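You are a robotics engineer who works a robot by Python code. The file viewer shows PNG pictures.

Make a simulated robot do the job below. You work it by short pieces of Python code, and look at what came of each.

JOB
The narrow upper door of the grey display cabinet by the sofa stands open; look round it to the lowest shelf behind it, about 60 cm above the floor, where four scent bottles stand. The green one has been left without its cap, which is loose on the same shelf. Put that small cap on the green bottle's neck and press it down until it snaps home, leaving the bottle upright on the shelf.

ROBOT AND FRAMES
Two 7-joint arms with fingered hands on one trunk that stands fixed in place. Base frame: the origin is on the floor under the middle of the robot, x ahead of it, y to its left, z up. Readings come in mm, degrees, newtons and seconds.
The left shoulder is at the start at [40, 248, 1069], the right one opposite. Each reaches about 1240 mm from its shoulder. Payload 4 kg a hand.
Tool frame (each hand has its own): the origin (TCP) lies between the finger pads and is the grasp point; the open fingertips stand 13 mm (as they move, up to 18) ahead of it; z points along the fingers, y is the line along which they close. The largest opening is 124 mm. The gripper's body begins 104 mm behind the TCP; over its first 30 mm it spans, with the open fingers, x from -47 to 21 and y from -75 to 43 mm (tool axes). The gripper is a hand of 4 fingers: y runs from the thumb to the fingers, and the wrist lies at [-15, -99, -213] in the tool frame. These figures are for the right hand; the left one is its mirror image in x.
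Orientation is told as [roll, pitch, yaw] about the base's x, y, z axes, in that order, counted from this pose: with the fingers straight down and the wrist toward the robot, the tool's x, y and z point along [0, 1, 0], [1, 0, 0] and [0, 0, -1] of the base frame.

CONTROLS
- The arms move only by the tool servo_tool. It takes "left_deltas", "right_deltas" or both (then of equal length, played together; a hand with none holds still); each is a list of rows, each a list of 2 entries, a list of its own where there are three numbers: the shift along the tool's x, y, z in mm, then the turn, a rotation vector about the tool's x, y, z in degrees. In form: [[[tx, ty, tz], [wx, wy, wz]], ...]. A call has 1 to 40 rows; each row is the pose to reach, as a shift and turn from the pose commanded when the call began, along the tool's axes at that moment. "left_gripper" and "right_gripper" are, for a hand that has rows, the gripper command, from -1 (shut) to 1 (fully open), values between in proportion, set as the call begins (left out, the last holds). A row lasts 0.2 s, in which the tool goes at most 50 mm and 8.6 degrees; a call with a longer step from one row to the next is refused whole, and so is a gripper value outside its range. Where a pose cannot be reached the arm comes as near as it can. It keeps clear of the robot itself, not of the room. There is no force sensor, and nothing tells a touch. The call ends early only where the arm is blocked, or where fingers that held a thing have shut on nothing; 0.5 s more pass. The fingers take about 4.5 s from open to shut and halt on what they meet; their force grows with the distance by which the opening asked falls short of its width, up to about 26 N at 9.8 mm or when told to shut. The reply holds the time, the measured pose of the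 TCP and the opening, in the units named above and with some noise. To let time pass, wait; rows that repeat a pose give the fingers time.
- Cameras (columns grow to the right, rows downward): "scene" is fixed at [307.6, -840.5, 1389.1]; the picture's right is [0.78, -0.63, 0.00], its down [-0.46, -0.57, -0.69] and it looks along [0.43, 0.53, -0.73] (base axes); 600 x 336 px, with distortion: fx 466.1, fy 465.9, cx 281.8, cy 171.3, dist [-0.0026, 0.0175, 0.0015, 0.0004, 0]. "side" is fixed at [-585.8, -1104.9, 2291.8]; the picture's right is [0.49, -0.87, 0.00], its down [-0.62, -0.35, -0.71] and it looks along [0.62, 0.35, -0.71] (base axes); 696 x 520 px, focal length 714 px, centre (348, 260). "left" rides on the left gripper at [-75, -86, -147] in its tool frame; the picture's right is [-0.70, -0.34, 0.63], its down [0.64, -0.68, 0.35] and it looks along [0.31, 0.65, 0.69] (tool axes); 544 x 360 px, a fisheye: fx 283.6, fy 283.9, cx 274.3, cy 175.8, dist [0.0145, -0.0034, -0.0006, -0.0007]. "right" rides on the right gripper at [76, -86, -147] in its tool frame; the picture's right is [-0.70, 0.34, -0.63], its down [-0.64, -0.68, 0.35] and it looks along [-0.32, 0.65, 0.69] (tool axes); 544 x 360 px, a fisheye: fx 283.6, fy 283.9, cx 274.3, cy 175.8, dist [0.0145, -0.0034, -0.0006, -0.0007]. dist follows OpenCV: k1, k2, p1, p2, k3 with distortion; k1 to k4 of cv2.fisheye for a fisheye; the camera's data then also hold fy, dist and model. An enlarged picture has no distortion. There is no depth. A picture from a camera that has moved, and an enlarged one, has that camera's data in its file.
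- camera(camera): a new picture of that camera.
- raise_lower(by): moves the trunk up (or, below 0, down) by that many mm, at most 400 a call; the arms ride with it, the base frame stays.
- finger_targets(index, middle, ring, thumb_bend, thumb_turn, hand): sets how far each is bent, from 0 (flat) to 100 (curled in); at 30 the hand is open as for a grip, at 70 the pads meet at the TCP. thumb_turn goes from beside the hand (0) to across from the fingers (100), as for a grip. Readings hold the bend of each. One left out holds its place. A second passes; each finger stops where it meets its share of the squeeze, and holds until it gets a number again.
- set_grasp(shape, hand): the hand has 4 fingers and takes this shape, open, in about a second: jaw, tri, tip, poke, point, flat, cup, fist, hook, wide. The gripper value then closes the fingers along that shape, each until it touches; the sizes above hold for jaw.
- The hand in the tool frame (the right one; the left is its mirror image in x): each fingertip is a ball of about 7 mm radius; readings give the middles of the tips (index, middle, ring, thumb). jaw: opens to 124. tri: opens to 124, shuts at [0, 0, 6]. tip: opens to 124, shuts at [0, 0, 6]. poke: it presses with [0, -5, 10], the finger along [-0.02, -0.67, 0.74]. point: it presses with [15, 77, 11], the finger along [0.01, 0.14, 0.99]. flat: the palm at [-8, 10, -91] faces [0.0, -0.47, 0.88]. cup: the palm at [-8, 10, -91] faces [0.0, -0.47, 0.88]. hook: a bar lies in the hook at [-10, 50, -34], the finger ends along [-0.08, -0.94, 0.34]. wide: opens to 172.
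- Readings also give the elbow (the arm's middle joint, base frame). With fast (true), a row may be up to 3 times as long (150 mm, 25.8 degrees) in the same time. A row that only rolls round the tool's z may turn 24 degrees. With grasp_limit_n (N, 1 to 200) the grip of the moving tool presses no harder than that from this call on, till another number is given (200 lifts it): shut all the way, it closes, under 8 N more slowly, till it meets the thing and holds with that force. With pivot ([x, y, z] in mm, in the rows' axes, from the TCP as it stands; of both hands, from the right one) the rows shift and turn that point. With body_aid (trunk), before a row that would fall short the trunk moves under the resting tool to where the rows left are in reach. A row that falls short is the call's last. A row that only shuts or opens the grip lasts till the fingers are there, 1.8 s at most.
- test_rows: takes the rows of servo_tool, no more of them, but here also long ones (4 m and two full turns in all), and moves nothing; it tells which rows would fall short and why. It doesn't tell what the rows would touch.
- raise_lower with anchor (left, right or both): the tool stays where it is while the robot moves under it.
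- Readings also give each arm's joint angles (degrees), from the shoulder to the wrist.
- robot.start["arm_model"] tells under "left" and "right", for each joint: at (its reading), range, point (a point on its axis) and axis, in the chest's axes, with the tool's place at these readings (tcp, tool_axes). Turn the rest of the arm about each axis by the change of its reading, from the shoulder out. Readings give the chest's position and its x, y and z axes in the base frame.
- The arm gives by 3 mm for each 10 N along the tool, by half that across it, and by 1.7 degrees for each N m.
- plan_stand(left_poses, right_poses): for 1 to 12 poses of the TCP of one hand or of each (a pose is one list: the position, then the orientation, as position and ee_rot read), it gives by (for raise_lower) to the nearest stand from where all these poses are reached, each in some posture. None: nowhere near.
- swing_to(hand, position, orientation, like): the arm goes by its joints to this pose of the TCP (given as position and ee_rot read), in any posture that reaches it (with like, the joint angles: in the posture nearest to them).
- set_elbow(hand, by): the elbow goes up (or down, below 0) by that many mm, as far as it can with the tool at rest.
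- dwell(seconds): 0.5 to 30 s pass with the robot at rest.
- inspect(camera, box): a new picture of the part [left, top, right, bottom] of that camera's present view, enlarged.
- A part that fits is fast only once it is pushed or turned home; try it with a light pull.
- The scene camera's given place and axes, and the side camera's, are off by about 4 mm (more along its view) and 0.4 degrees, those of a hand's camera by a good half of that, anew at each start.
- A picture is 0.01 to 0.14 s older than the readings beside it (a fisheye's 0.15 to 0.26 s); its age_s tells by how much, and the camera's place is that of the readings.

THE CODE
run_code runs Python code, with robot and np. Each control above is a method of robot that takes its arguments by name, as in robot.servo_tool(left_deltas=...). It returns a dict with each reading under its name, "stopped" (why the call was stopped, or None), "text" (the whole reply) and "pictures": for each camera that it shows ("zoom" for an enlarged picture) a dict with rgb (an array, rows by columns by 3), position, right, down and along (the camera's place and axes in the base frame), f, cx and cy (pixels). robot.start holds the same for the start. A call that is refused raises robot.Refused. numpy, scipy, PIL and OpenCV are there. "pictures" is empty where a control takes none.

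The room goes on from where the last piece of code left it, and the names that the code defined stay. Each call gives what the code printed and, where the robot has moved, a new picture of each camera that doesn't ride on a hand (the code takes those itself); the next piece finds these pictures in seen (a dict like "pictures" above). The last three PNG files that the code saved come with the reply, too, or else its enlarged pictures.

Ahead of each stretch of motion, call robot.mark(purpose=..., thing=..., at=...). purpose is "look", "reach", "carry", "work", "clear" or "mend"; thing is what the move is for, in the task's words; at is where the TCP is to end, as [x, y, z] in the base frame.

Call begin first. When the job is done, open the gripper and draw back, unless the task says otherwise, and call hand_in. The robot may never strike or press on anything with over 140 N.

Request:
begin()

```text
The code runs in /workdir/runs/start0.
clock: 0.0
left_position: [736.6, -89.6, 892.8]
left_ee_rot: [0.1, 0.1, 0.0]
left_grip_width: 123.4
left_shape: jaw
left_bend: [30.0, 30.0, 30.0, 30.0, 98.0]
left_fingertips: [[-8.3, 69.2, 4.6], [8.9, 69.1, 5.0], [25.8, 70.4, 0.2], [0.2, -68.9, 1.1]]
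left_joint angles: [74.9, 13.3, -57.4, 103.8, 33.1, -107.0, 63.1]
left_elbow: [517.4, 338.3, 883.2]
right_position: [500.6, -711.6, 871.2]
right_ee_rot: [0.2, 0.2, 0.1]
right_grip_width: 123.7
right_shape: jaw
right_bend: [30.0, 30.0, 30.0, 30.0, 98.0]
right_fingertips: [[8.0, 68.4, 4.6], [-8.7, 68.4, 5.7], [-26.0, 70.5, 0.5], [0.1, -68.9, 1.1]]
right_joint angles: [35.1, 119.4, -47.2, 115.8, 103.2, -27.6, 7.0]
right_elbow: [-44.5, -713.9, 1290.4]
trunk travel left (down, up): [-232.0, 246.0]
chest position: [5.0, -4.9, 1073.1]
chest axes: [[0.9889, 0.0002, -0.1488], [0.0004, 1.0, 0.0042], [0.1488, -0.0042, 0.9889]]
at 0 s; pictures: scene, side
```

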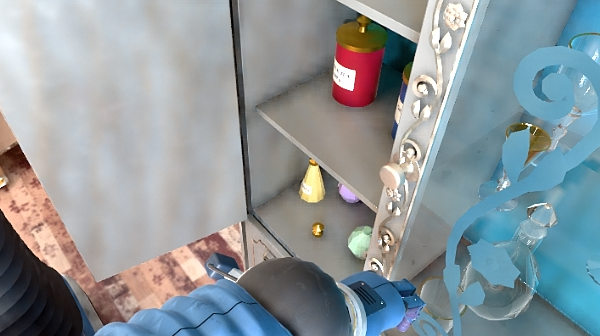

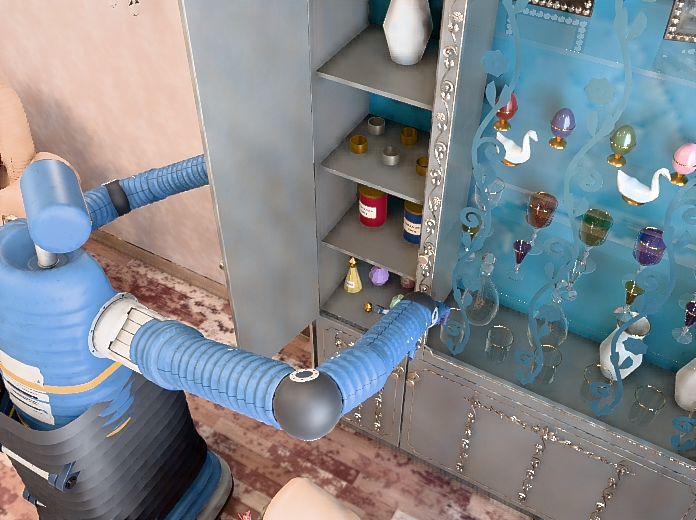

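```python
from PIL import Image
import json
print(robot.start.keys())
print(robot.start['arm_model'])
def save(p,name,s=1):
    im=Image.fromarray(np.asarray(p['rgb']).astype(np.uint8))
    if s!=1: im=im.resize((int(im.width*s),int(im.height*s)),Image.LANCZOS)
    im.save(name)
r=robot.inspect(camera='scene',box=[270,140,420,280]); z1=r['pictures']['zoom']; save(z1,'a.png')
print({k:v for k,v in z1.items() if k!='rgb'}, z1['rgb'].shape)
r=robot.inspect(camera='side',box=[320,240,440,340]); z2=r['pictures']['zoom']; save(z2,'b.png')
print({k:v for k,v in z2.items() if k!='rgb'}, z2['rgb'].shape)
r=robot.camera(camera='right'); h=r['pictures']['right']; save(h,'c.png',2)
print({k:v for k,v in h.items() if k!='rgb'})
```

```text
dict_keys(['stopped', 'text', 'clock', 'left_position', 'left_ee_rot', 'left_grip_width', 'left_shape', 'left_bend', 'left_fingertips', 'left_joint angles', 'left_elbow', 'right_position', 'right_ee_rot', 'right_grip_width', 'right_shape', 'right_bend', 'right_fingertips', 'right_joint angles', 'right_elbow', 'trunk travel left (down, up)', 'chest position', 'chest axes', 'pictures', 'arm_model'])
{'left': {'at': [74.87, 13.31, -57.39, 103.79, 33.12, -106.99, 63.06], 'range': [[-66.0, 170.0], [-23.0, 147.0], [-147.0, 147.0], [2.0, 144.0], [-164.0, 164.0], [-115.0, 115.0], [-172.0, 172.0]], 'point': [[35.6, 167.2, 0.8], [35.6, 252.5, 0.5], [182.3, 288.2, -38.7], [536.6, 341.5, -112.8], [586.9, 212.1, -37.7], [616.9, -65.0, 132.2], [656.3, -65.4, 93.8]], 'axis': [[-0.0006, -1.0, 0.0041], [0.2572, 0.0038, 0.9663], [-0.9405, -0.2285, 0.2513], [-0.0972, -0.5279, -0.8438], [-0.0919, 0.8489, -0.5205], [-0.6229, -0.4568, -0.6351], [-0.7161, 0.0061, 0.698]], 'slides': [False, False, False, False, False, False, False], 'tcp': [747.2, -81.6, -63.4], 'tool_axes':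 [[0.0015, 1.0, -0.0073], [0.9884, -0.0004, 0.1518], [0.1518, -0.0074, -0.9884]]}, 'right': {'at': [35.07, 119.42, -47.18, 115.81, 103.16, -27.57, 7.01], 'range': [[-66.0, 170.0], [-23.0, 147.0], [-147.0, 147.0], [2.0, 144.0], [-164.0, 164.0], [-115.0, 115.0], [-172.0, 172.0]], 'point': [[35.4, -158.3, 2.2], [35.3, -243.6, 2.5], [-9.1, -379.2, 65.6], [-78.8, -708.8, 208.2], [73.3, -735.0, 174.9], [385.1, -717.7, 80.0], [424.5, -718.0, 41.6]], 'axis': [[-0.0006, -1.0, 0.0041], [-0.8162, -0.0019, -0.5778], [-0.2843, -0.8692, 0.4045], [0.2568, 0.3374, 0.9056], [0.9553, 0.0531, -0.2907], [0.0839, -0.992, 0.0945], [0.7157, -0.006, -0.6983]], 'slides': [False, False, False, False, False, False, False], 'tcp': [515.3, -704.2, -115.9], 'tool_axes': [[0.0014, 1.0, -0.0072], [0.9885, -0.0003, 0.1513], [0.1513, -0.0073, -0.9885]]}}
{'position': array([ 307.6, -840.5, 1389.1]), 'right': array([ 0.779, -0.627,  0.   ]), 'down': array([-0.4563, -0.567 , -0.6858]), 'along': array([ 0.43  ,  0.5342, -0.7278]), 'f': 1104.7, 'cx': 150.1, 'cy': 74.3, 'age_s': 0.101} (332, 600, 3)
{'position': array([ -585.8, -1104.9,  2291.8]), 'right': array([ 0.491 , -0.8711,  0.    ]), 'down': array([-0.6162, -0.3473, -0.7069]), 'along': array([ 0.6158,  0.3471, -0.7073]), 'f': 3714.6, 'cx': 181.6, 'cy': 104.0, 'age_s': 0.104} (520, 696, 3)
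{'position': array([ 413.5, -636.7, 1018.1]), 'right': array([ 0.3376, -0.6965,  0.6331]), 'down': array([-0.682 , -0.6446, -0.3454]), 'along': array([ 0.6487, -0.3153, -0.6927]), 'f': 283.6, 'cx': 274.3, 'cy': 175.8, 'fy': 283.9, 'dist': array([ 0.0145, -0.0034, -0.0006, -0.0007]), 'model': 'fisheye', 'age_s': 0.164}
at 0 s; pictures: a.png, b.png, c.png
```

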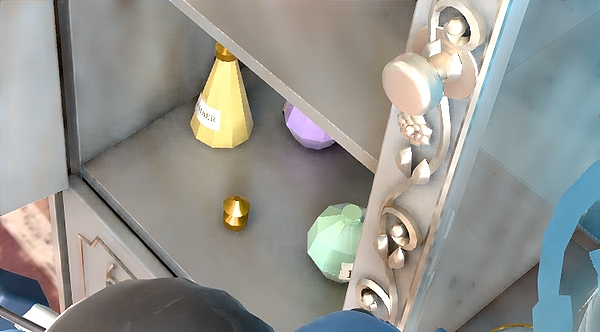

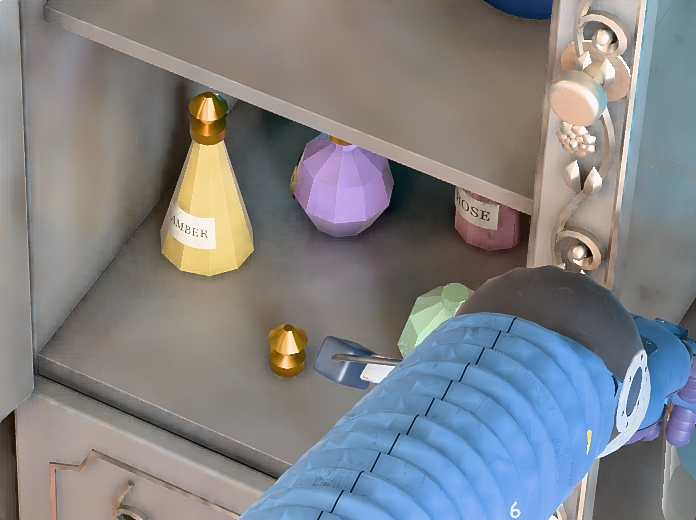

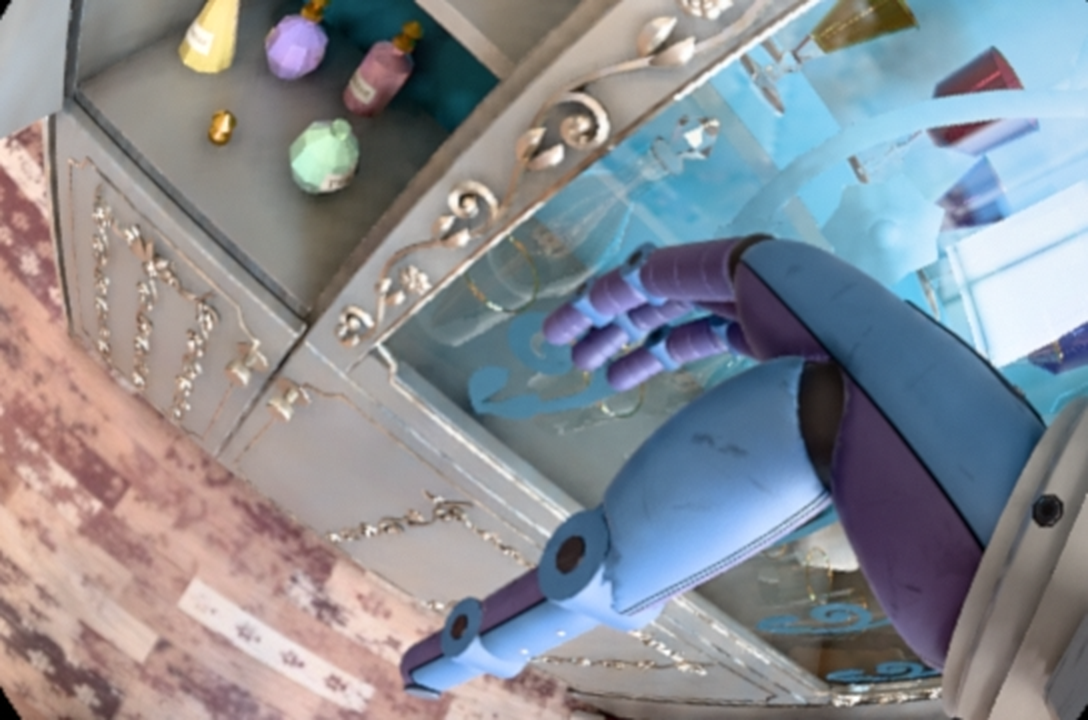

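```python
import cv2
from scipy.spatial.transform import Rotation as Rot
def ray(p,u,v):
    if 'dist' in p and p.get('dist') is not None:
        K=np.array([[p['f'],0,p['cx']],[0,p.get('fy',p['f']),p['cy']],[0,0,1.]])
        pt=np.array([[[u,v]]],float)
        if p.get('model')=='fisheye':
            xy=cv2.fisheye.undistortPoints(pt,K,np.array(p['dist'],float))[0,0]
        else:
            xy=cv2.undistortPoints(pt,K,np.array(p['dist'],float))[0,0]
    else:
        xy=np.array([(u-p['cx'])/p['f'],(v-p['cy'])/p.get('fy',p['f'])])
    d=np.array(p['along'])+xy[0]*np.array(p['right'])+xy[1]*np.array(p['down'])
    return np.array(p['position'],float), d/np.linalg.norm(d)
def proj(p,X):
    X=np.atleast_2d(np.array(X,float))-np.array(p['position'])
    c=np.stack([X@p['right'],X@p['down'],X@p['along']],1)
    K=np.array([[p['f'],0,p['cx']],[0,p.get('fy',p['f']),p['cy']],[0,0,1.]])
    if p.get('dist') is not None:
        if p.get('model')=='fisheye':
            return cv2.fisheye.projectPoints(c.reshape(-1,1,3),np.zeros(3),np.zeros(3),K,np.array(p['dist'],float))[0].reshape(-1,2)
        return cv2.projectPoints(c.reshape(-1,1,3),np.zeros(3),np.zeros(3),K,np.array(p['dist'],float))[0].reshape(-1,2)
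    return np.stack([K[0,0]*c[:,0]/c[:,2]+K[0,2],K[1,1]*c[:,1]/c[:,2]+K[1,2]],1)
def tri(*obs):
    A=np.zeros((3,3));b=np.zeros(3);rs=[]
    for p,u,v in obs:
        o,d=ray(p,u,v);M=np.eye(3)-np.outer(d,d);A+=M;b+=M@o;rs.append((o,M))
    X=np.linalg.solve(A,b)
    return X.round(1),[round(float(np.linalg.norm(M@(X-o))),1) for o,M in rs]
def onz(p,u,v,z):
    o,d=ray(p,u,v);return (o+d*(z-o[2])/d[2]).round(1)
def zoom(cam,box,name=None):
    z=robot.inspect(camera=cam,box=[int(b) for b in box])['pictures']['zoom']
    if name: save(z,name)
    return z
S0=robot.start['pictures']['scene'];D0=robot.start['pictures']['side'];H0=h
zs=zoom('scene',[295,210,395,266],'a.png')
zd=zoom('side',[340,260,456,347],'b.png')
zh=zoom('right',[80,10,230,110],'c.png')
for z in (zs,zd,zh): print({k:v for k,v in z.items() if k!='rgb'}, z['rgb'].shape)
save(zs,'a.png',2);save(zh,'c.png',2)
```

```text
{'position': array([ 307.6, -840.5, 1389.1]), 'right': array([ 0.779, -0.627,  0.   ]), 'down': array([-0.4563, -0.567 , -0.6858]), 'along': array([ 0.43  ,  0.5342, -0.7278]), 'f': 2763.4, 'cx': -74.5, 'cy': -229.4, 'age_s': 0.101} (332, 600, 3)
{'position': array([ -585.8, -1104.9,  2291.8]), 'right': array([ 0.491 , -0.8711,  0.    ]), 'down': array([-0.6162, -0.3473, -0.7069]), 'along': array([ 0.6158,  0.3471, -0.7073]), 'f': 4269.6, 'cx': 49.1, 'cy': 0.0, 'age_s': 0.104} (520, 696, 3)
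{'position': array([ 413.5, -636.7, 1018.1]), 'right': array([ 0.3376, -0.6965,  0.6331]), 'down': array([-0.682 , -0.6446, -0.3454]), 'along': array([ 0.6487, -0.3153, -0.6927]), 'f': 694.1, 'cx': 655.1, 'cy': 633.5, 'age_s': 0.164} (544, 544, 3)
at 0 s; pictures: b.png, a.png, c.png
```

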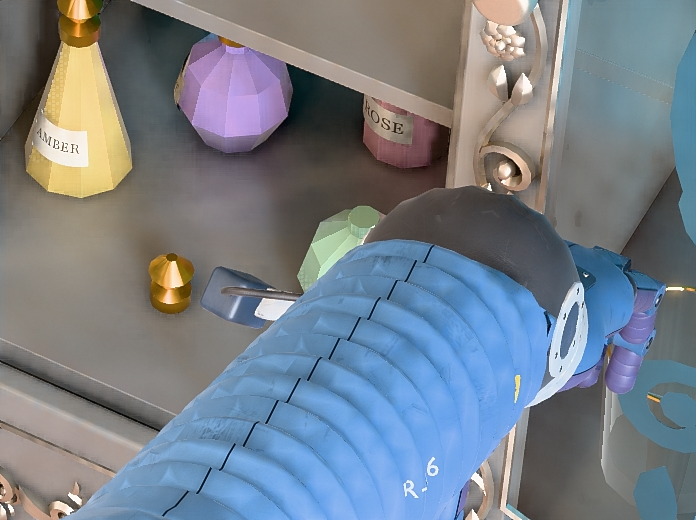

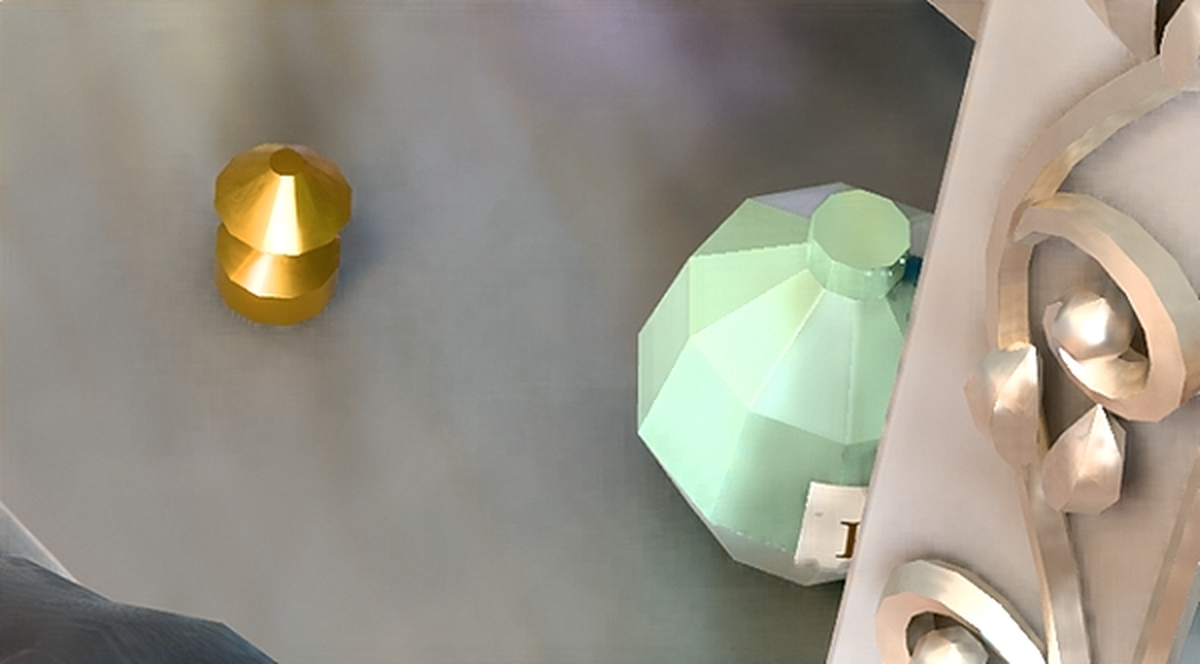

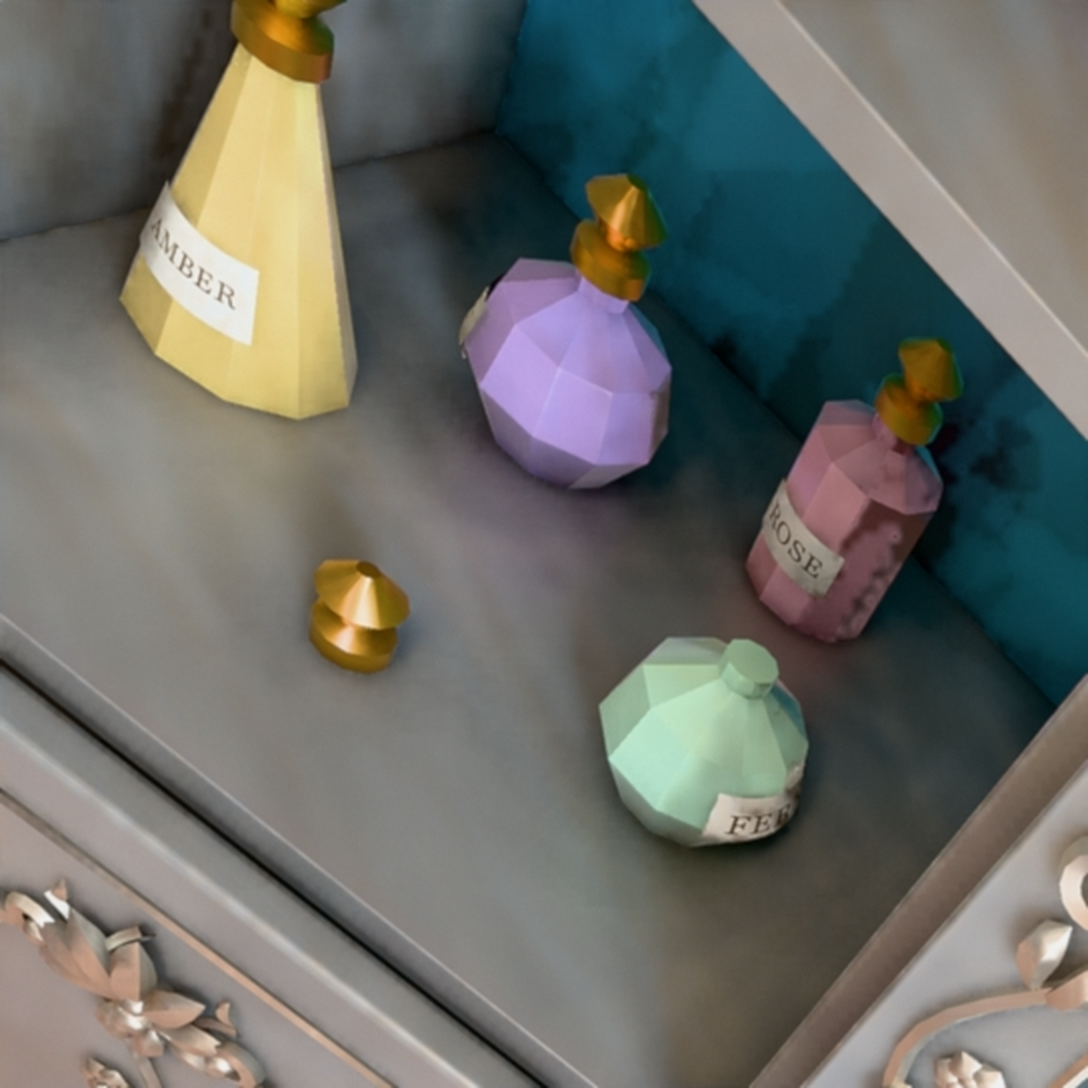

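```python
def q(x,y,s=2): return ((x+.5)/s-.5,(y+.5)/s-.5)
print('cap top',tri((zs,*q(286,161)),(zd,171.5,256.5),(zh,*q(367,568))), tri((zs,*q(286,161)),(zh,*q(367,568))),tri((zs,*q(286,161)),(zd,171.5,256.5)))
print('neck top',tri((zs,*q(860,229)),(zd,364,217),(zh,*q(750,661))),tri((zs,*q(860,229)),(zh,*q(750,661))),tri((zs,*q(860,229)),(zd,364,217)))
# shelf front-left corner
print('shelf FL',tri((z1,82,165),(z2,40,354),(H0,*q(78,84))))
print('upper shelf FL',tri((S0,256,107),(D0,321,239)))
print('door bottom outer',tri((S0,97,281),(D0,240,352)))
print('door bottom hinge',tri((S0,247,219),(D0,319,318)))
print('knob',tri((z1,408,86),(z2,575,100)))
save(S0,'a.png',2);save(D0,'b.png',2)
r=robot.camera(camera='left'); L0=r['pictures']['left']; save(L0,'c.png',2)
```

```text
cap top (array([ 723.3, -441.1,  632.9]), [3.2, 3.0, 0.4]) (array([ 720.4, -443.8,  635.3]), [1.7, 1.7]) (array([ 723.2, -441.4,  633.1]), [3.1, 3.1])
neck top (array([ 762.7, -530.4,  674.4]), [3.1, 2.8, 0.4]) (array([ 762. , -531.4,  673.8]), [1.7, 1.7]) (array([ 761.3, -531.3,  676.3]), [2.9, 2.9])
shelf FL (array([ 654.2, -309.5,  604. ]), [3.5, 2.7, 1.0])
upper shelf FL (array([ 688.8, -295.8,  861.8]), [5.6, 5.6])
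door bottom outer (array([ 329.7, -266.6,  669.5]), [40.2, 40.2])
door bottom hinge (array([ 636.7, -311.1,  580. ]), [0.8, 0.8])
knob (array([ 615.3, -646.8, 1019.4]), [2.2, 2.2])
at 0 s; pictures: a.png, b.png, c.png
```

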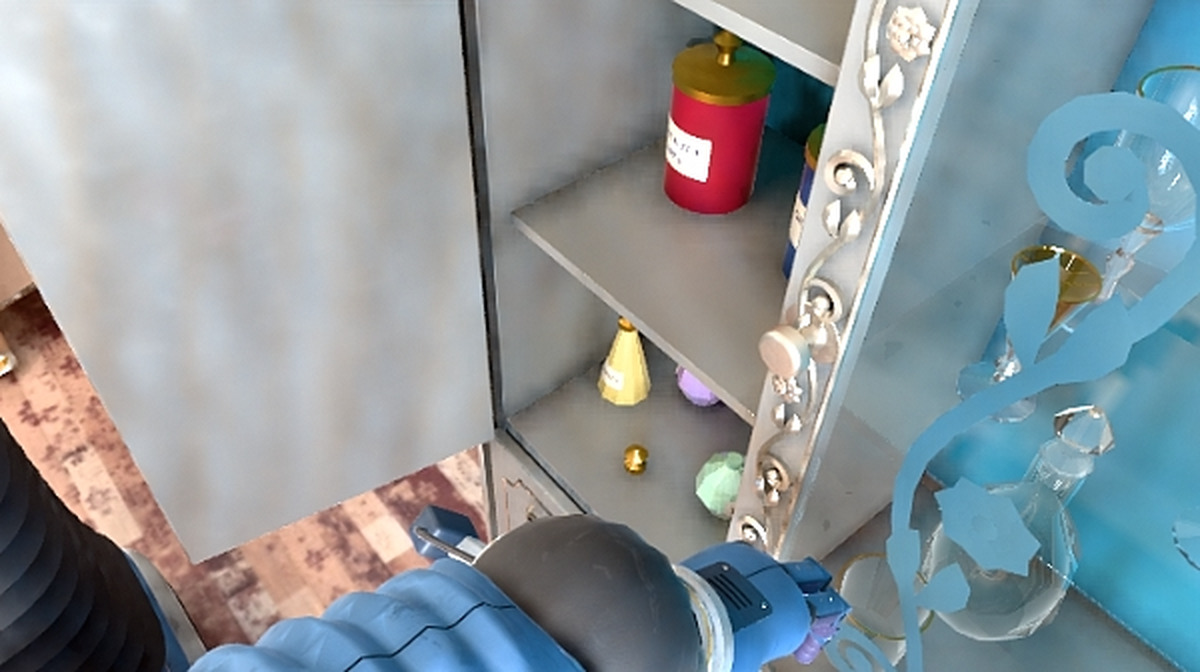

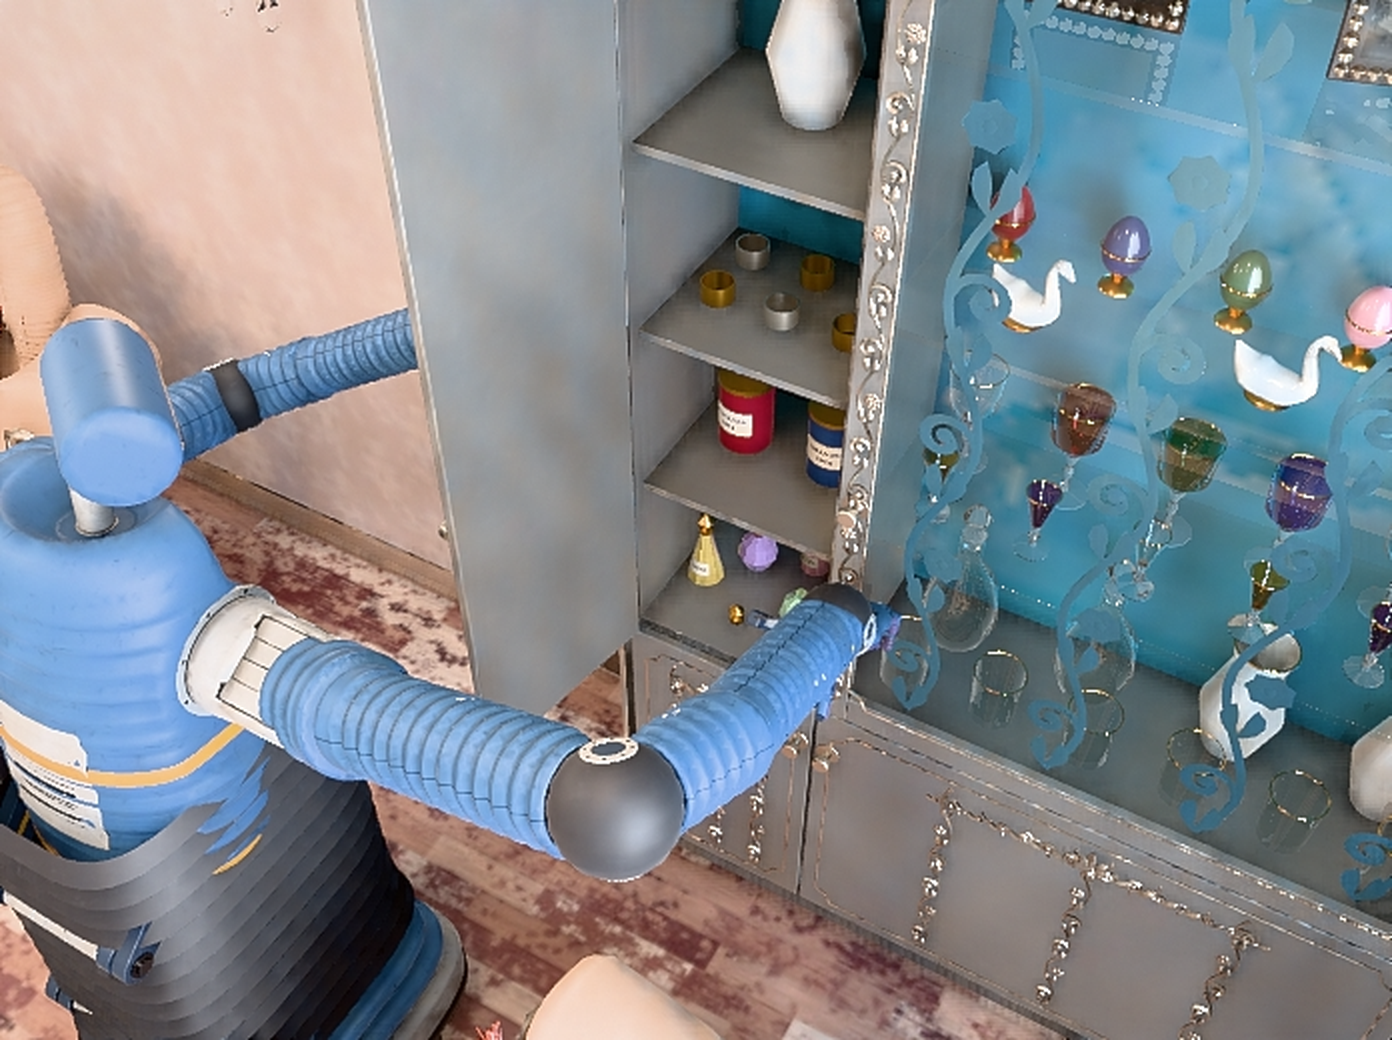

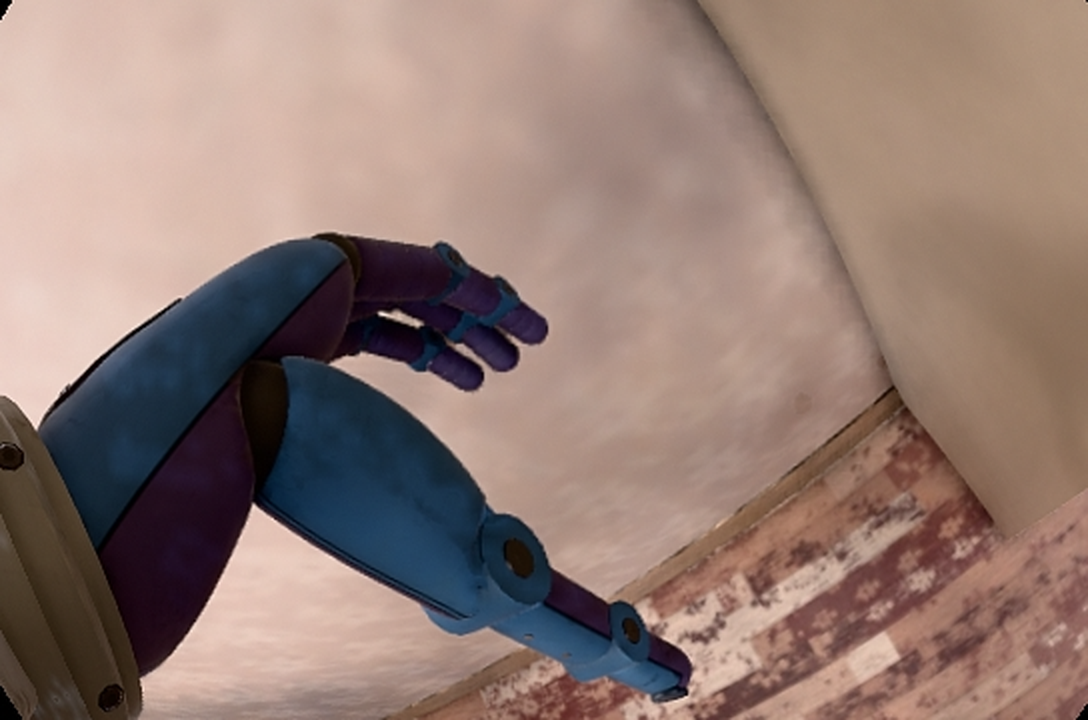

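```python
za=zoom('right',[0,0,300,200]); save(za,'a.png',2)
zb=zoom('scene',[230,80,430,290]); save(zb,'b.png',2)
zc=zoom('side',[200,200,460,400]); save(zc,'c.png',2)
for z in (za,zb,zc): print({k:v for k,v in z.items() if k in('f','cx','cy','along')}, z['rgb'].shape)
```

```text
{'along': array([ 0.6487, -0.3153, -0.6927]), 'f': 239.6, 'cx': 513.6, 'cy': 513.6} (544, 544, 3)
{'along': array([ 0.43  ,  0.5342, -0.7278]), 'f': 736.4, 'cx': 223.8, 'cy': 144.3} (332, 600, 3)
{'along': array([ 0.6158,  0.3471, -0.7073]), 'f': 1857.3, 'cx': 394.8, 'cy': 156.0} (520, 696, 3)
at 0 s; pictures: a.png, b.png, c.png
```

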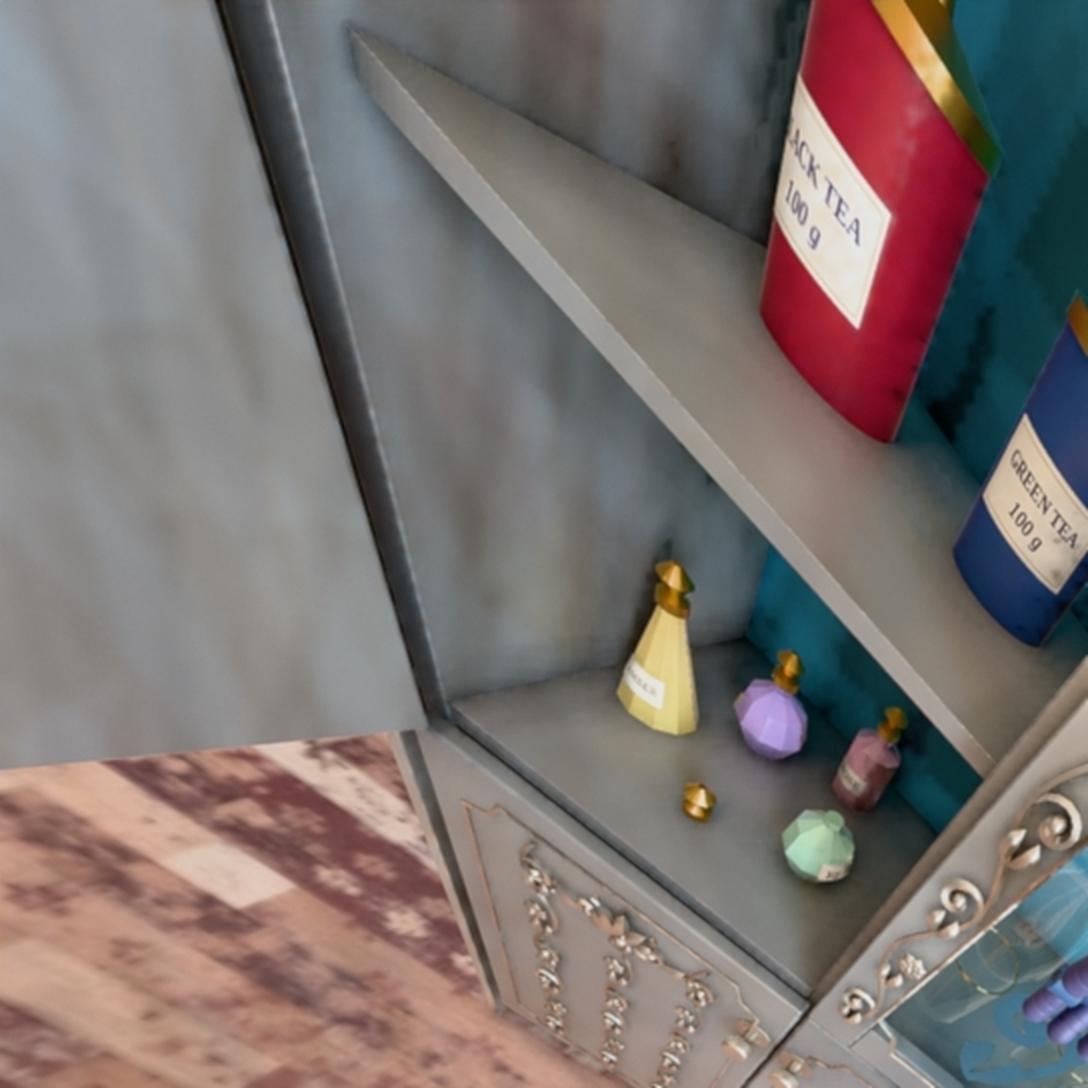

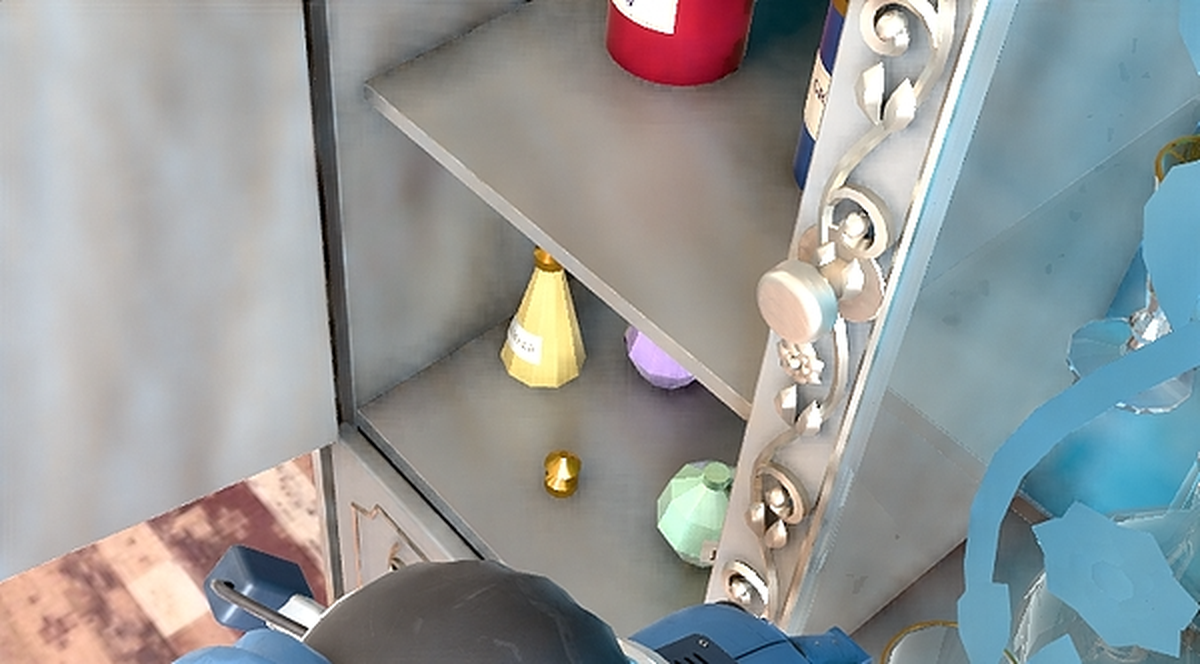

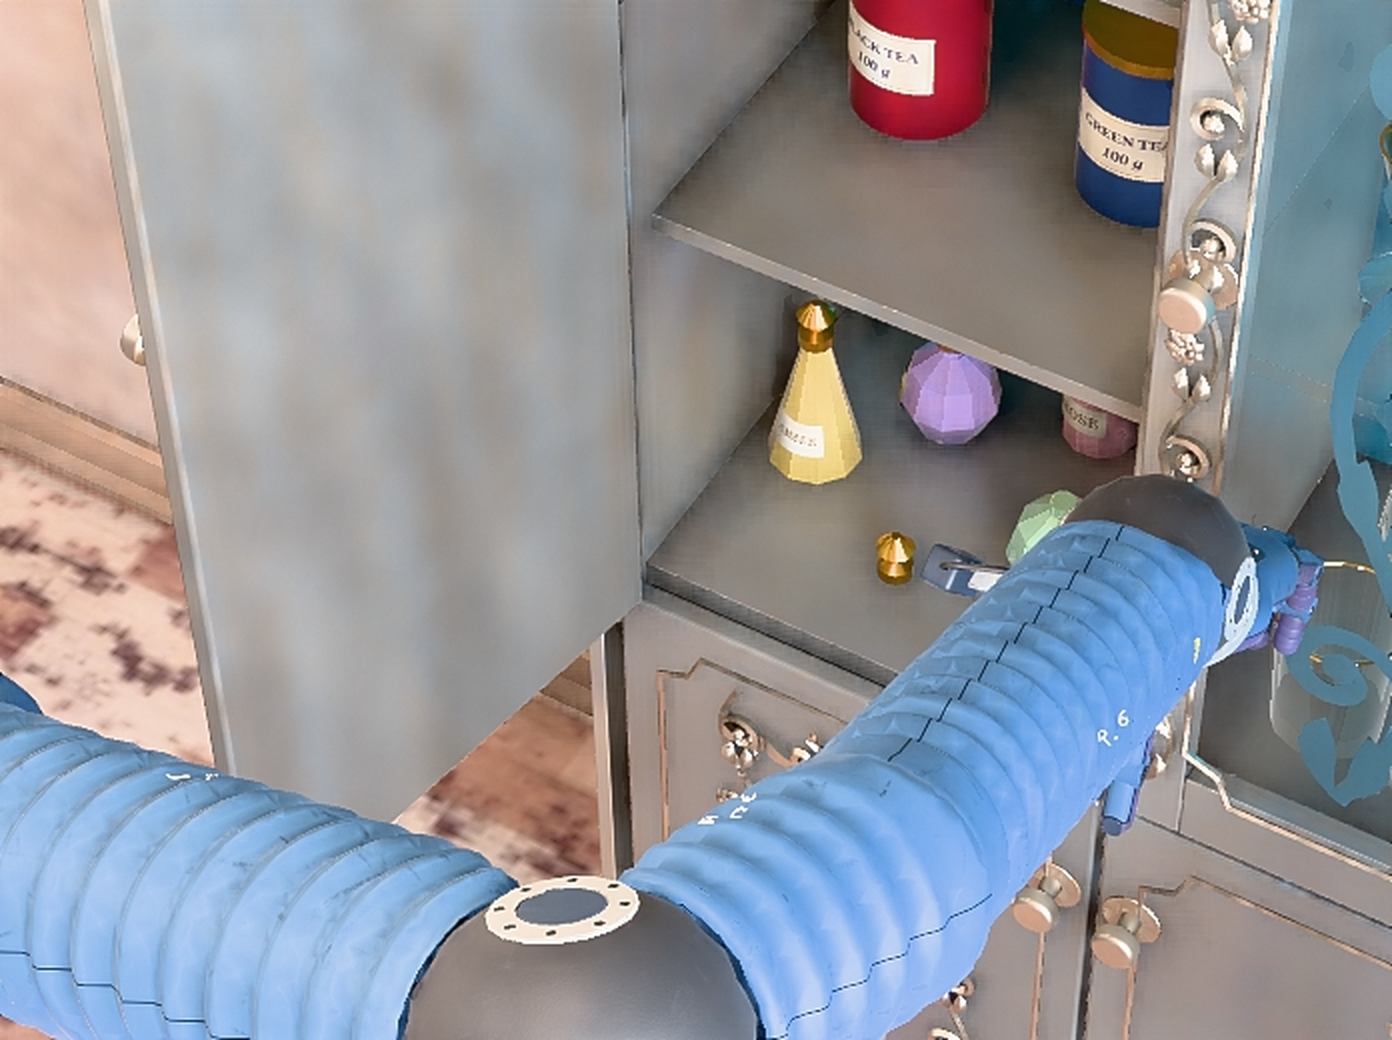

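```python
print('upper FL top',tri((za,*q(349,28)),(zb,*q(366,82)),(zc,*q(653,214))))
print('upper FL bot',tri((za,*q(358,78)),(zb,*q(365,99)),(zc,*q(653,228))))
print('lower FL',tri((za,*q(451,702)),(zb,*q(358,411)),(zc,*q(646,565))))
print('door hinge bot',tri((za,*q(428,727)),(zb,*q(338,440)),(zc,*q(641,601))))
print('amber top',tri((za,*q(672,563)),(zc,*q(816,303))))
for p in [(za,*q(0,768)),(zb,*q(0,580)),(S0,97,281),(zc,*q(393,820))]: print('door bottom',onz(*p,590))
for p in [(za,*q(995,762)),(zb,*q(750,405)),(zc,*q(1140,408))]: print('upper edge',onz(*p,885))
for p in [(za,*q(808,988)),(za,*q(748,638)),(za,*q(935,832))]: print('lower',onz(*p,602))
print('post bottom',onz(za,*q(810,1003),590))
print('purple base',onz(zh,*q(560,440),602),'rose',onz(zh,*q(815,590),602),'amber',onz(zh,*q(245,335),602))
print(onz(zs,*q(278,275),602))
# door outer edge: vertical plane
for u,v in [(85,0),(215,765),(103,0),(232,770)]:
    o,d=ray(zc,*q(u,v)); print([ (o+d*(y-o[1])/d[1]).round() for y in(-300,-320)])
```

```text
upper FL top (array([ 676. , -307.2,  874.7]), [1.9, 3.2, 1.8])
upper FL bot (array([ 674.5, -308.2,  865. ]), [1.7, 3.8, 2.4])
lower FL (array([ 657.5, -305.5,  596.3]), [0.9, 3.3, 2.6])
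door hinge bot (array([ 631.9, -317.2,  595.7]), [0.8, 2.9, 2.6])
amber top (array([ 790. , -345.2,  725.9]), [2.0, 2.0])
door bottom [ 481.1 -285.7  590. ]
door bottom [ 402.8 -273.1  590. ]
door bottom [ 320.2 -256.7  590. ]
door bottom [ 428.5 -273.4  590. ]
upper edge [ 658.9 -614.8  885. ]
upper edge [ 664.7 -607.7  885. ]
upper edge [ 667.3 -608.3  885. ]
lower [ 653.5 -611.7  602. ]
lower [ 949.4 -308.9  602. ]
lower [ 945.5 -585.7  602. ]
post bottom [ 649.4 -621.4  590. ]
purple base [ 851.4 -413.1  602. ] rose [ 891.1 -499.1  602. ] amber [ 786.1 -350.   602. ]
[ 720.5 -445.8  602. ]
[array([ 268., -300., 1329.]), array([ 247., -320., 1353.])]
[array([ 265., -300.,  839.]), array([ 244., -320.,  875.])]
[array([ 278., -300., 1322.]), array([ 257., -320., 1346.])]
[array([ 276., -300.,  823.]), array([ 255., -320.,  859.])]
at 0 s; pictures: none, as the robot has not moved
```

```python
R0=np.array([[0,1,0],[1,0,0],[0,0,-1.]]).T
def Rof(rpy): return Rot.from_euler('xyz',rpy,degrees=True).as_matrix()@R0
def rpyof(R): return Rot.from_matrix(R@R0.T).as_euler('xyz',degrees=True)
def Rpp(psi,phi,th=0):
    a,b=np.radians([psi,phi])
    y=np.array([np.sin(a),-np.cos(a),0]);z=np.array([np.sin(b)*np.cos(a),np.sin(b)*np.sin(a),-np.cos(b)])
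    return np.stack([np.cross(y,z),y,z],1)@Rot.from_euler('x',-th,degrees=True).as_matrix()
AM=robot.start['arm_model']['right']
def fk(qq,st):
    T=np.eye(4);pts=[]
    for i in range(7):
        p=np.array(AM['point'][i]);pts.append((T@np.r_[p,1])[:3])
        Ri=Rot.from_rotvec(np.array(AM['axis'][i])*np.radians(qq[i]-AM['at'][i])).as_matrix()
        Ti=np.eye(4);Ti[:3,:3]=Ri;Ti[:3,3]=p-Ri@p;T=T@Ti
    C=np.array(st['chest axes']).T;c=np.array(st['chest position'])
    return C@(T@np.r_[AM['tcp'],1])[:3]+c, C@T[:3,:3]@np.array(AM['tool_axes']).T, np.array(pts)@C.T+c
def ik(q0,P,R,st):
    qq=np.array(q0,float)
    def e(qq):
        p,r,_=fk(qq,st);return np.r_[P-p,300*Rot.from_matrix(R@r.T).as_rotvec()]
    for it in range(30):
        e0=e(qq)
        if np.linalg.norm(e0)<.1:break
        J=np.stack([(e0-e(qq+np.eye(7)[i]*.01))/.01 for i in range(7)],1)
        qq+=np.linalg.pinv(J)@e0*.7
    return qq
from scipy.interpolate import CubicSpline
from scipy.spatial.transform import Slerp
def rows_of(P0,Ra,poses):
    return [[(Ra.T@(P-P0)).round(3).tolist(),np.degrees(Rot.from_matrix(Ra.T@R).as_rotvec()).round(3).tolist()] for P,R in poses]
def bez(pts,t):
    pts=[np.array(p,float) for p in pts]
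    while len(pts)>1: pts=[a+(b-a)*t for a,b in zip(pts,pts[1:])]
    return pts[0]
def path(pts,Ra,Rb,n,rend=1.0):
    sl=Slerp([0,1],Rot.from_matrix([Ra,Rb]));out=[]
    sm=lambda t:t*t*(3-2*t)
    for i in range(1,n+1):
        t=i/n;out.append((bez(pts,sm(t)),sl(sm(min(1,t/rend))).as_matrix()))
    return out
st=robot.start
Pc=np.array(st['right_position']);Rc=Rof(st['right_ee_rot'])
Rg=Rpp(15,60)
ps=path([Pc,[520,-520,790],[660,-460,680]],Rc,Rg,20)
qq=st['right_joint angles']
for P,R in ps[1::2]:
    qq=ik(qq,P,R,st);_,_,pts=fk(qq,st);print(P.round(),qq.round(),'elb',pts[3].round(),'wr',pts[5].round(),'cam',(P+R@[76,-86,-147]).round())
print(robot.test_rows(right_deltas=rows_of(Pc,Rc,ps+[(np.array([720,-443,622.]),Rg),(np.array([735,-470,705.]),Rg),(np.array([760,-531,705.]),Rpp(30,60))]))['text'])
z=zoom('side',[180,400,420,520],'a.png')
```

```text
[ 502. -701.  867.] [ 34. 119. -47. 116. 101. -25.  11.] elb [ -35. -717. 1286.] wr [ 399. -719. 1078.] cam [ 416. -626. 1014.]
[ 506. -673.  854.] [ 29. 121. -47. 120.  92. -18.  28.] elb [ -23. -710. 1304.] wr [ 390. -695. 1058.] cam [ 419. -601. 1002.]
[ 515. -635.  835.] [ 34. 117. -51. 124.  63. -19.  63.] elb [ -31. -725. 1267.] wr [ 381. -660. 1027.] cam [ 426. -566.  983.]
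[ 529. -593.  810.] [ 52. 109. -65. 128.  41. -28.  90.] elb [ -45. -750. 1182.] wr [ 374. -617.  986.] cam [ 437. -527.  959.]
[ 550. -553.  783.] [ 63. 103. -78. 131.  20. -36. 116.] elb [ -25. -763. 1125.] wr [ 375. -570.  939.] cam [ 455. -490.  930.]
[ 576. -519.  754.] [ 67.  97. -86. 132.   5. -46. 140.] elb [  20. -769. 1085.] wr [ 384. -522.  891.] cam [ 477. -458.  899.]
[ 605. -492.  726.] [ 66.  90. -90. 131.  -4. -57. 157.] elb [  75. -768. 1048.] wr [ 402. -479.  845.] cam [ 502. -432.  870.]
[ 632. -474.  703.] [ 65.  83. -91. 128.  -8. -65. 169.] elb [ 123. -760. 1013.] wr [ 423. -445.  808.] cam [ 526. -414.  844.]
[ 652. -463.  686.] [ 64.  78. -91. 126.  -9. -71. 177.] elb [ 156. -750.  989.] wr [ 441. -422.  783.] cam [ 544. -404.  826.]
[ 660. -460.  680.] [ 63.  77. -91. 125. -10. -72. 179.] elb [ 167. -746.  979.] wr [ 449. -414.  774.] cam [ 551. -400.  819.]
every row is in reach
right fingertips at the last pose, as now bent (base frame): [[801.0, -587.0, 713.0], [794.0, -591.0, 698.0], [784.0, -598.0, 686.0], [726.0, -471.0, 707.0]]
at 0 s; pictures: scene, side, a.png
```

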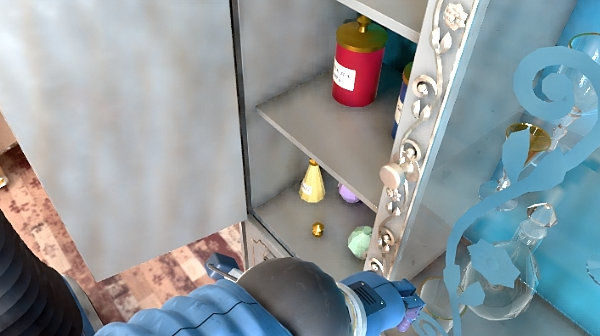

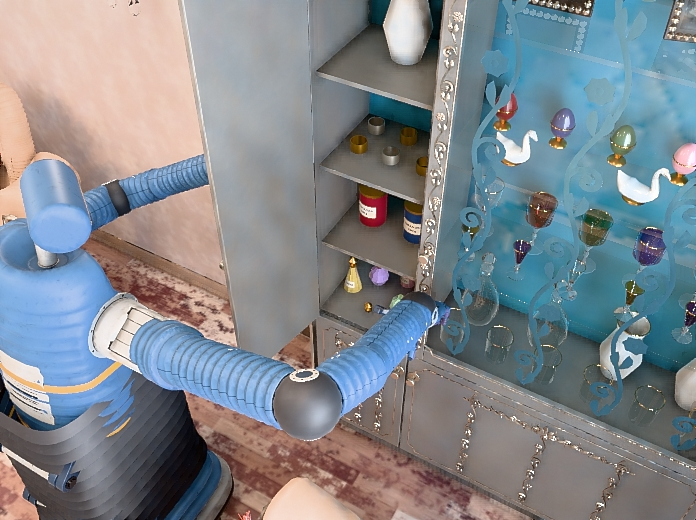

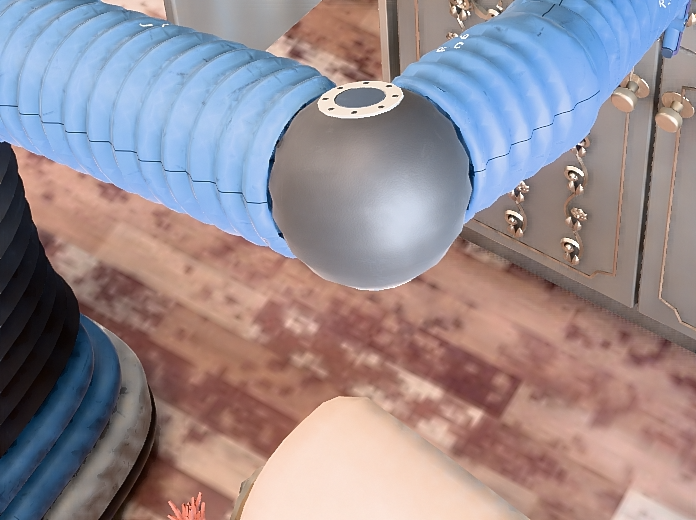

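```python
def ik_el(q0,P,R,st,ez):
    qq=np.array(q0,float)
    def e(qq):
        p,r,pts=fk(qq,st);return np.r_[P-p,300*Rot.from_matrix(R@r.T).as_rotvec(),(ez-pts[3][2])]
    for it in range(60):
        e0=e(qq)
        if np.linalg.norm(e0)<.1:break
        J=np.stack([(e0-e(qq+np.eye(7)[i]*.01))/.01 for i in range(7)],1)
        dq=np.linalg.pinv(J)@e0*.6; qq+=dq/max(1,abs(dq).max()/8)
    return qq
q1=qq.copy()
for P,psi,phi in [([720,-443,622.],15,60),([720,-443,622.],25,55),([720,-443,622.],25,45),([760,-531,705.],30,60),([760,-531,705.],40,60)]:
    print(P,psi,phi)
    for ez in (1100,1000,900,800,700):
        a=ik_el(q1,np.array(P),Rpp(psi,phi),st,ez);pts=fk(a,st)[2]
        print('   ',a.round(),pts[3].round(),pts[5].round())
```

```text
[720, -443, 622.0] 15 60
    [ 109.   53. -153.  114.   -3.  -74.  211.] [ 370. -651. 1100.] [ 509. -397.  716.]
    [  86.   65. -120.  114.   -8.  -72.  191.] [ 276. -708. 1000.] [ 509. -397.  716.]
    [ 49.  68. -75. 114. -12. -70. 175.] [ 198. -716.  900.] [ 509. -397.  716.]
    [ 22.  60. -40. 114. -15. -66. 159.] [ 132. -685.  800.] [ 509. -397.  716.]
    [  9.  46. -19. 114. -16. -61. 141.] [  79. -614.  700.] [ 509. -397.  716.]
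[720, -443, 622.0] 25 55
    [ 111.   58. -151.  114.   -8.  -62.  200.] [ 329. -681. 1100.] [ 512. -431.  732.]
    [  83.   70. -115.  114.   -8.  -60.  180.] [ 241. -725. 1000.] [ 512. -431.  732.]
    [ 42.  70. -65. 114.  -8. -58. 162.] [ 169. -724.  900.] [ 512. -431.  732.]
    [ 17.  60. -32. 114.  -7. -56. 144.] [ 112. -689.  800.] [ 512. -431.  732.]
    [  7.  46. -13. 114.  -4. -54. 124.] [  69. -615.  700.] [ 512. -431.  732.]
[720, -443, 622.0] 25 45
    [ 111.   60. -146.  114.    5.  -60.  184.] [ 317. -689. 1100.] [ 532. -422.  762.]
    [  83.   70. -110.  114.    5.  -61.  165.] [ 242. -724. 1000.] [ 532. -422.  762.]
    [ 44.  69. -63. 114.   4. -62. 148.] [ 181. -721.  900.] [ 532. -422.  762.]
    [ 21.  59. -32. 114.   4. -63. 132.] [ 131. -686.  800.] [ 532. -422.  762.]
    [ 11.  45. -14. 114.   2. -64. 114.] [  94. -612.  700.] [ 532. -422.  762.]
[760, -531, 705.0] 30 60
    [ 117.   72. -147.  109.  -13.  -43.  192.] [ 223. -736. 1100.] [ 544. -541.  799.]
    [ 68.  79. -87. 109.  -6. -40. 170.] [ 160. -751. 1000.] [ 544. -541.  799.]
    [ 23.  72. -33. 109.   1. -40. 149.] [ 115. -736.  900.] [ 544. -541.  799.]
    [ 11.  59. -12. 109.   9. -41. 127.] [  87. -692.  800.] [ 544. -541.  799.]
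    [  9.  45.   2. 109.  16. -45. 104.] [  78. -614.  700.] [ 544. -541.  799.]
[760, -531, 705.0] 40 60
    [ 119.   73. -148.  106.  -24.  -31.  197.] [ 210. -740. 1100.] [ 549. -579.  799.]
    [ 64.  80. -82. 106.  -8. -27. 167.] [ 148. -754. 1000.] [ 549. -579.  799.]
    [ 19.  72. -28. 106.  10. -27. 136.] [ 106. -737.  900.] [ 549. -579.  799.]
    [  9.  59.  -8. 106.  25. -31. 108.] [  81. -693.  800.] [ 549. -579.  799.]
    [  9.  44.   5. 105.  34. -39.  84.] [  79. -614.  700.] [ 549. -579.  799.]
at 0 s; pictures: none, as the robot has not moved
```

```python
def zoom_at(cam,P,half,full=None):
    if full is None: full=robot.camera(camera=cam)['pictures'][cam]
    u,v=proj(full,P)[0];Hh,Ww=full['rgb'].shape[:2]
    b=[max(0,round(u-half)),max(0,round(v-half)),min(Ww,round(u+half)),min(Hh,round(v+half))]
    return zoom(cam,b)
h0c=zoom_at('right',[722,-443,617],16);h0n=zoom_at('right',[762,-531,650],22);h0p=zoom_at('right',[851,-413,670],16)
for z,n in ((h0c,'a.png'),(h0n,'b.png'),(h0p,'c.png')):
    print(z['f'],z['cx'],z['cy']);save(z,n,2)
```

```text
2029.4 1667.7 1242.7
2029.4 1145.0 1092.9
2029.4 1297.6 1683.0
at 0 s; pictures: a.png, b.png, c.png
```

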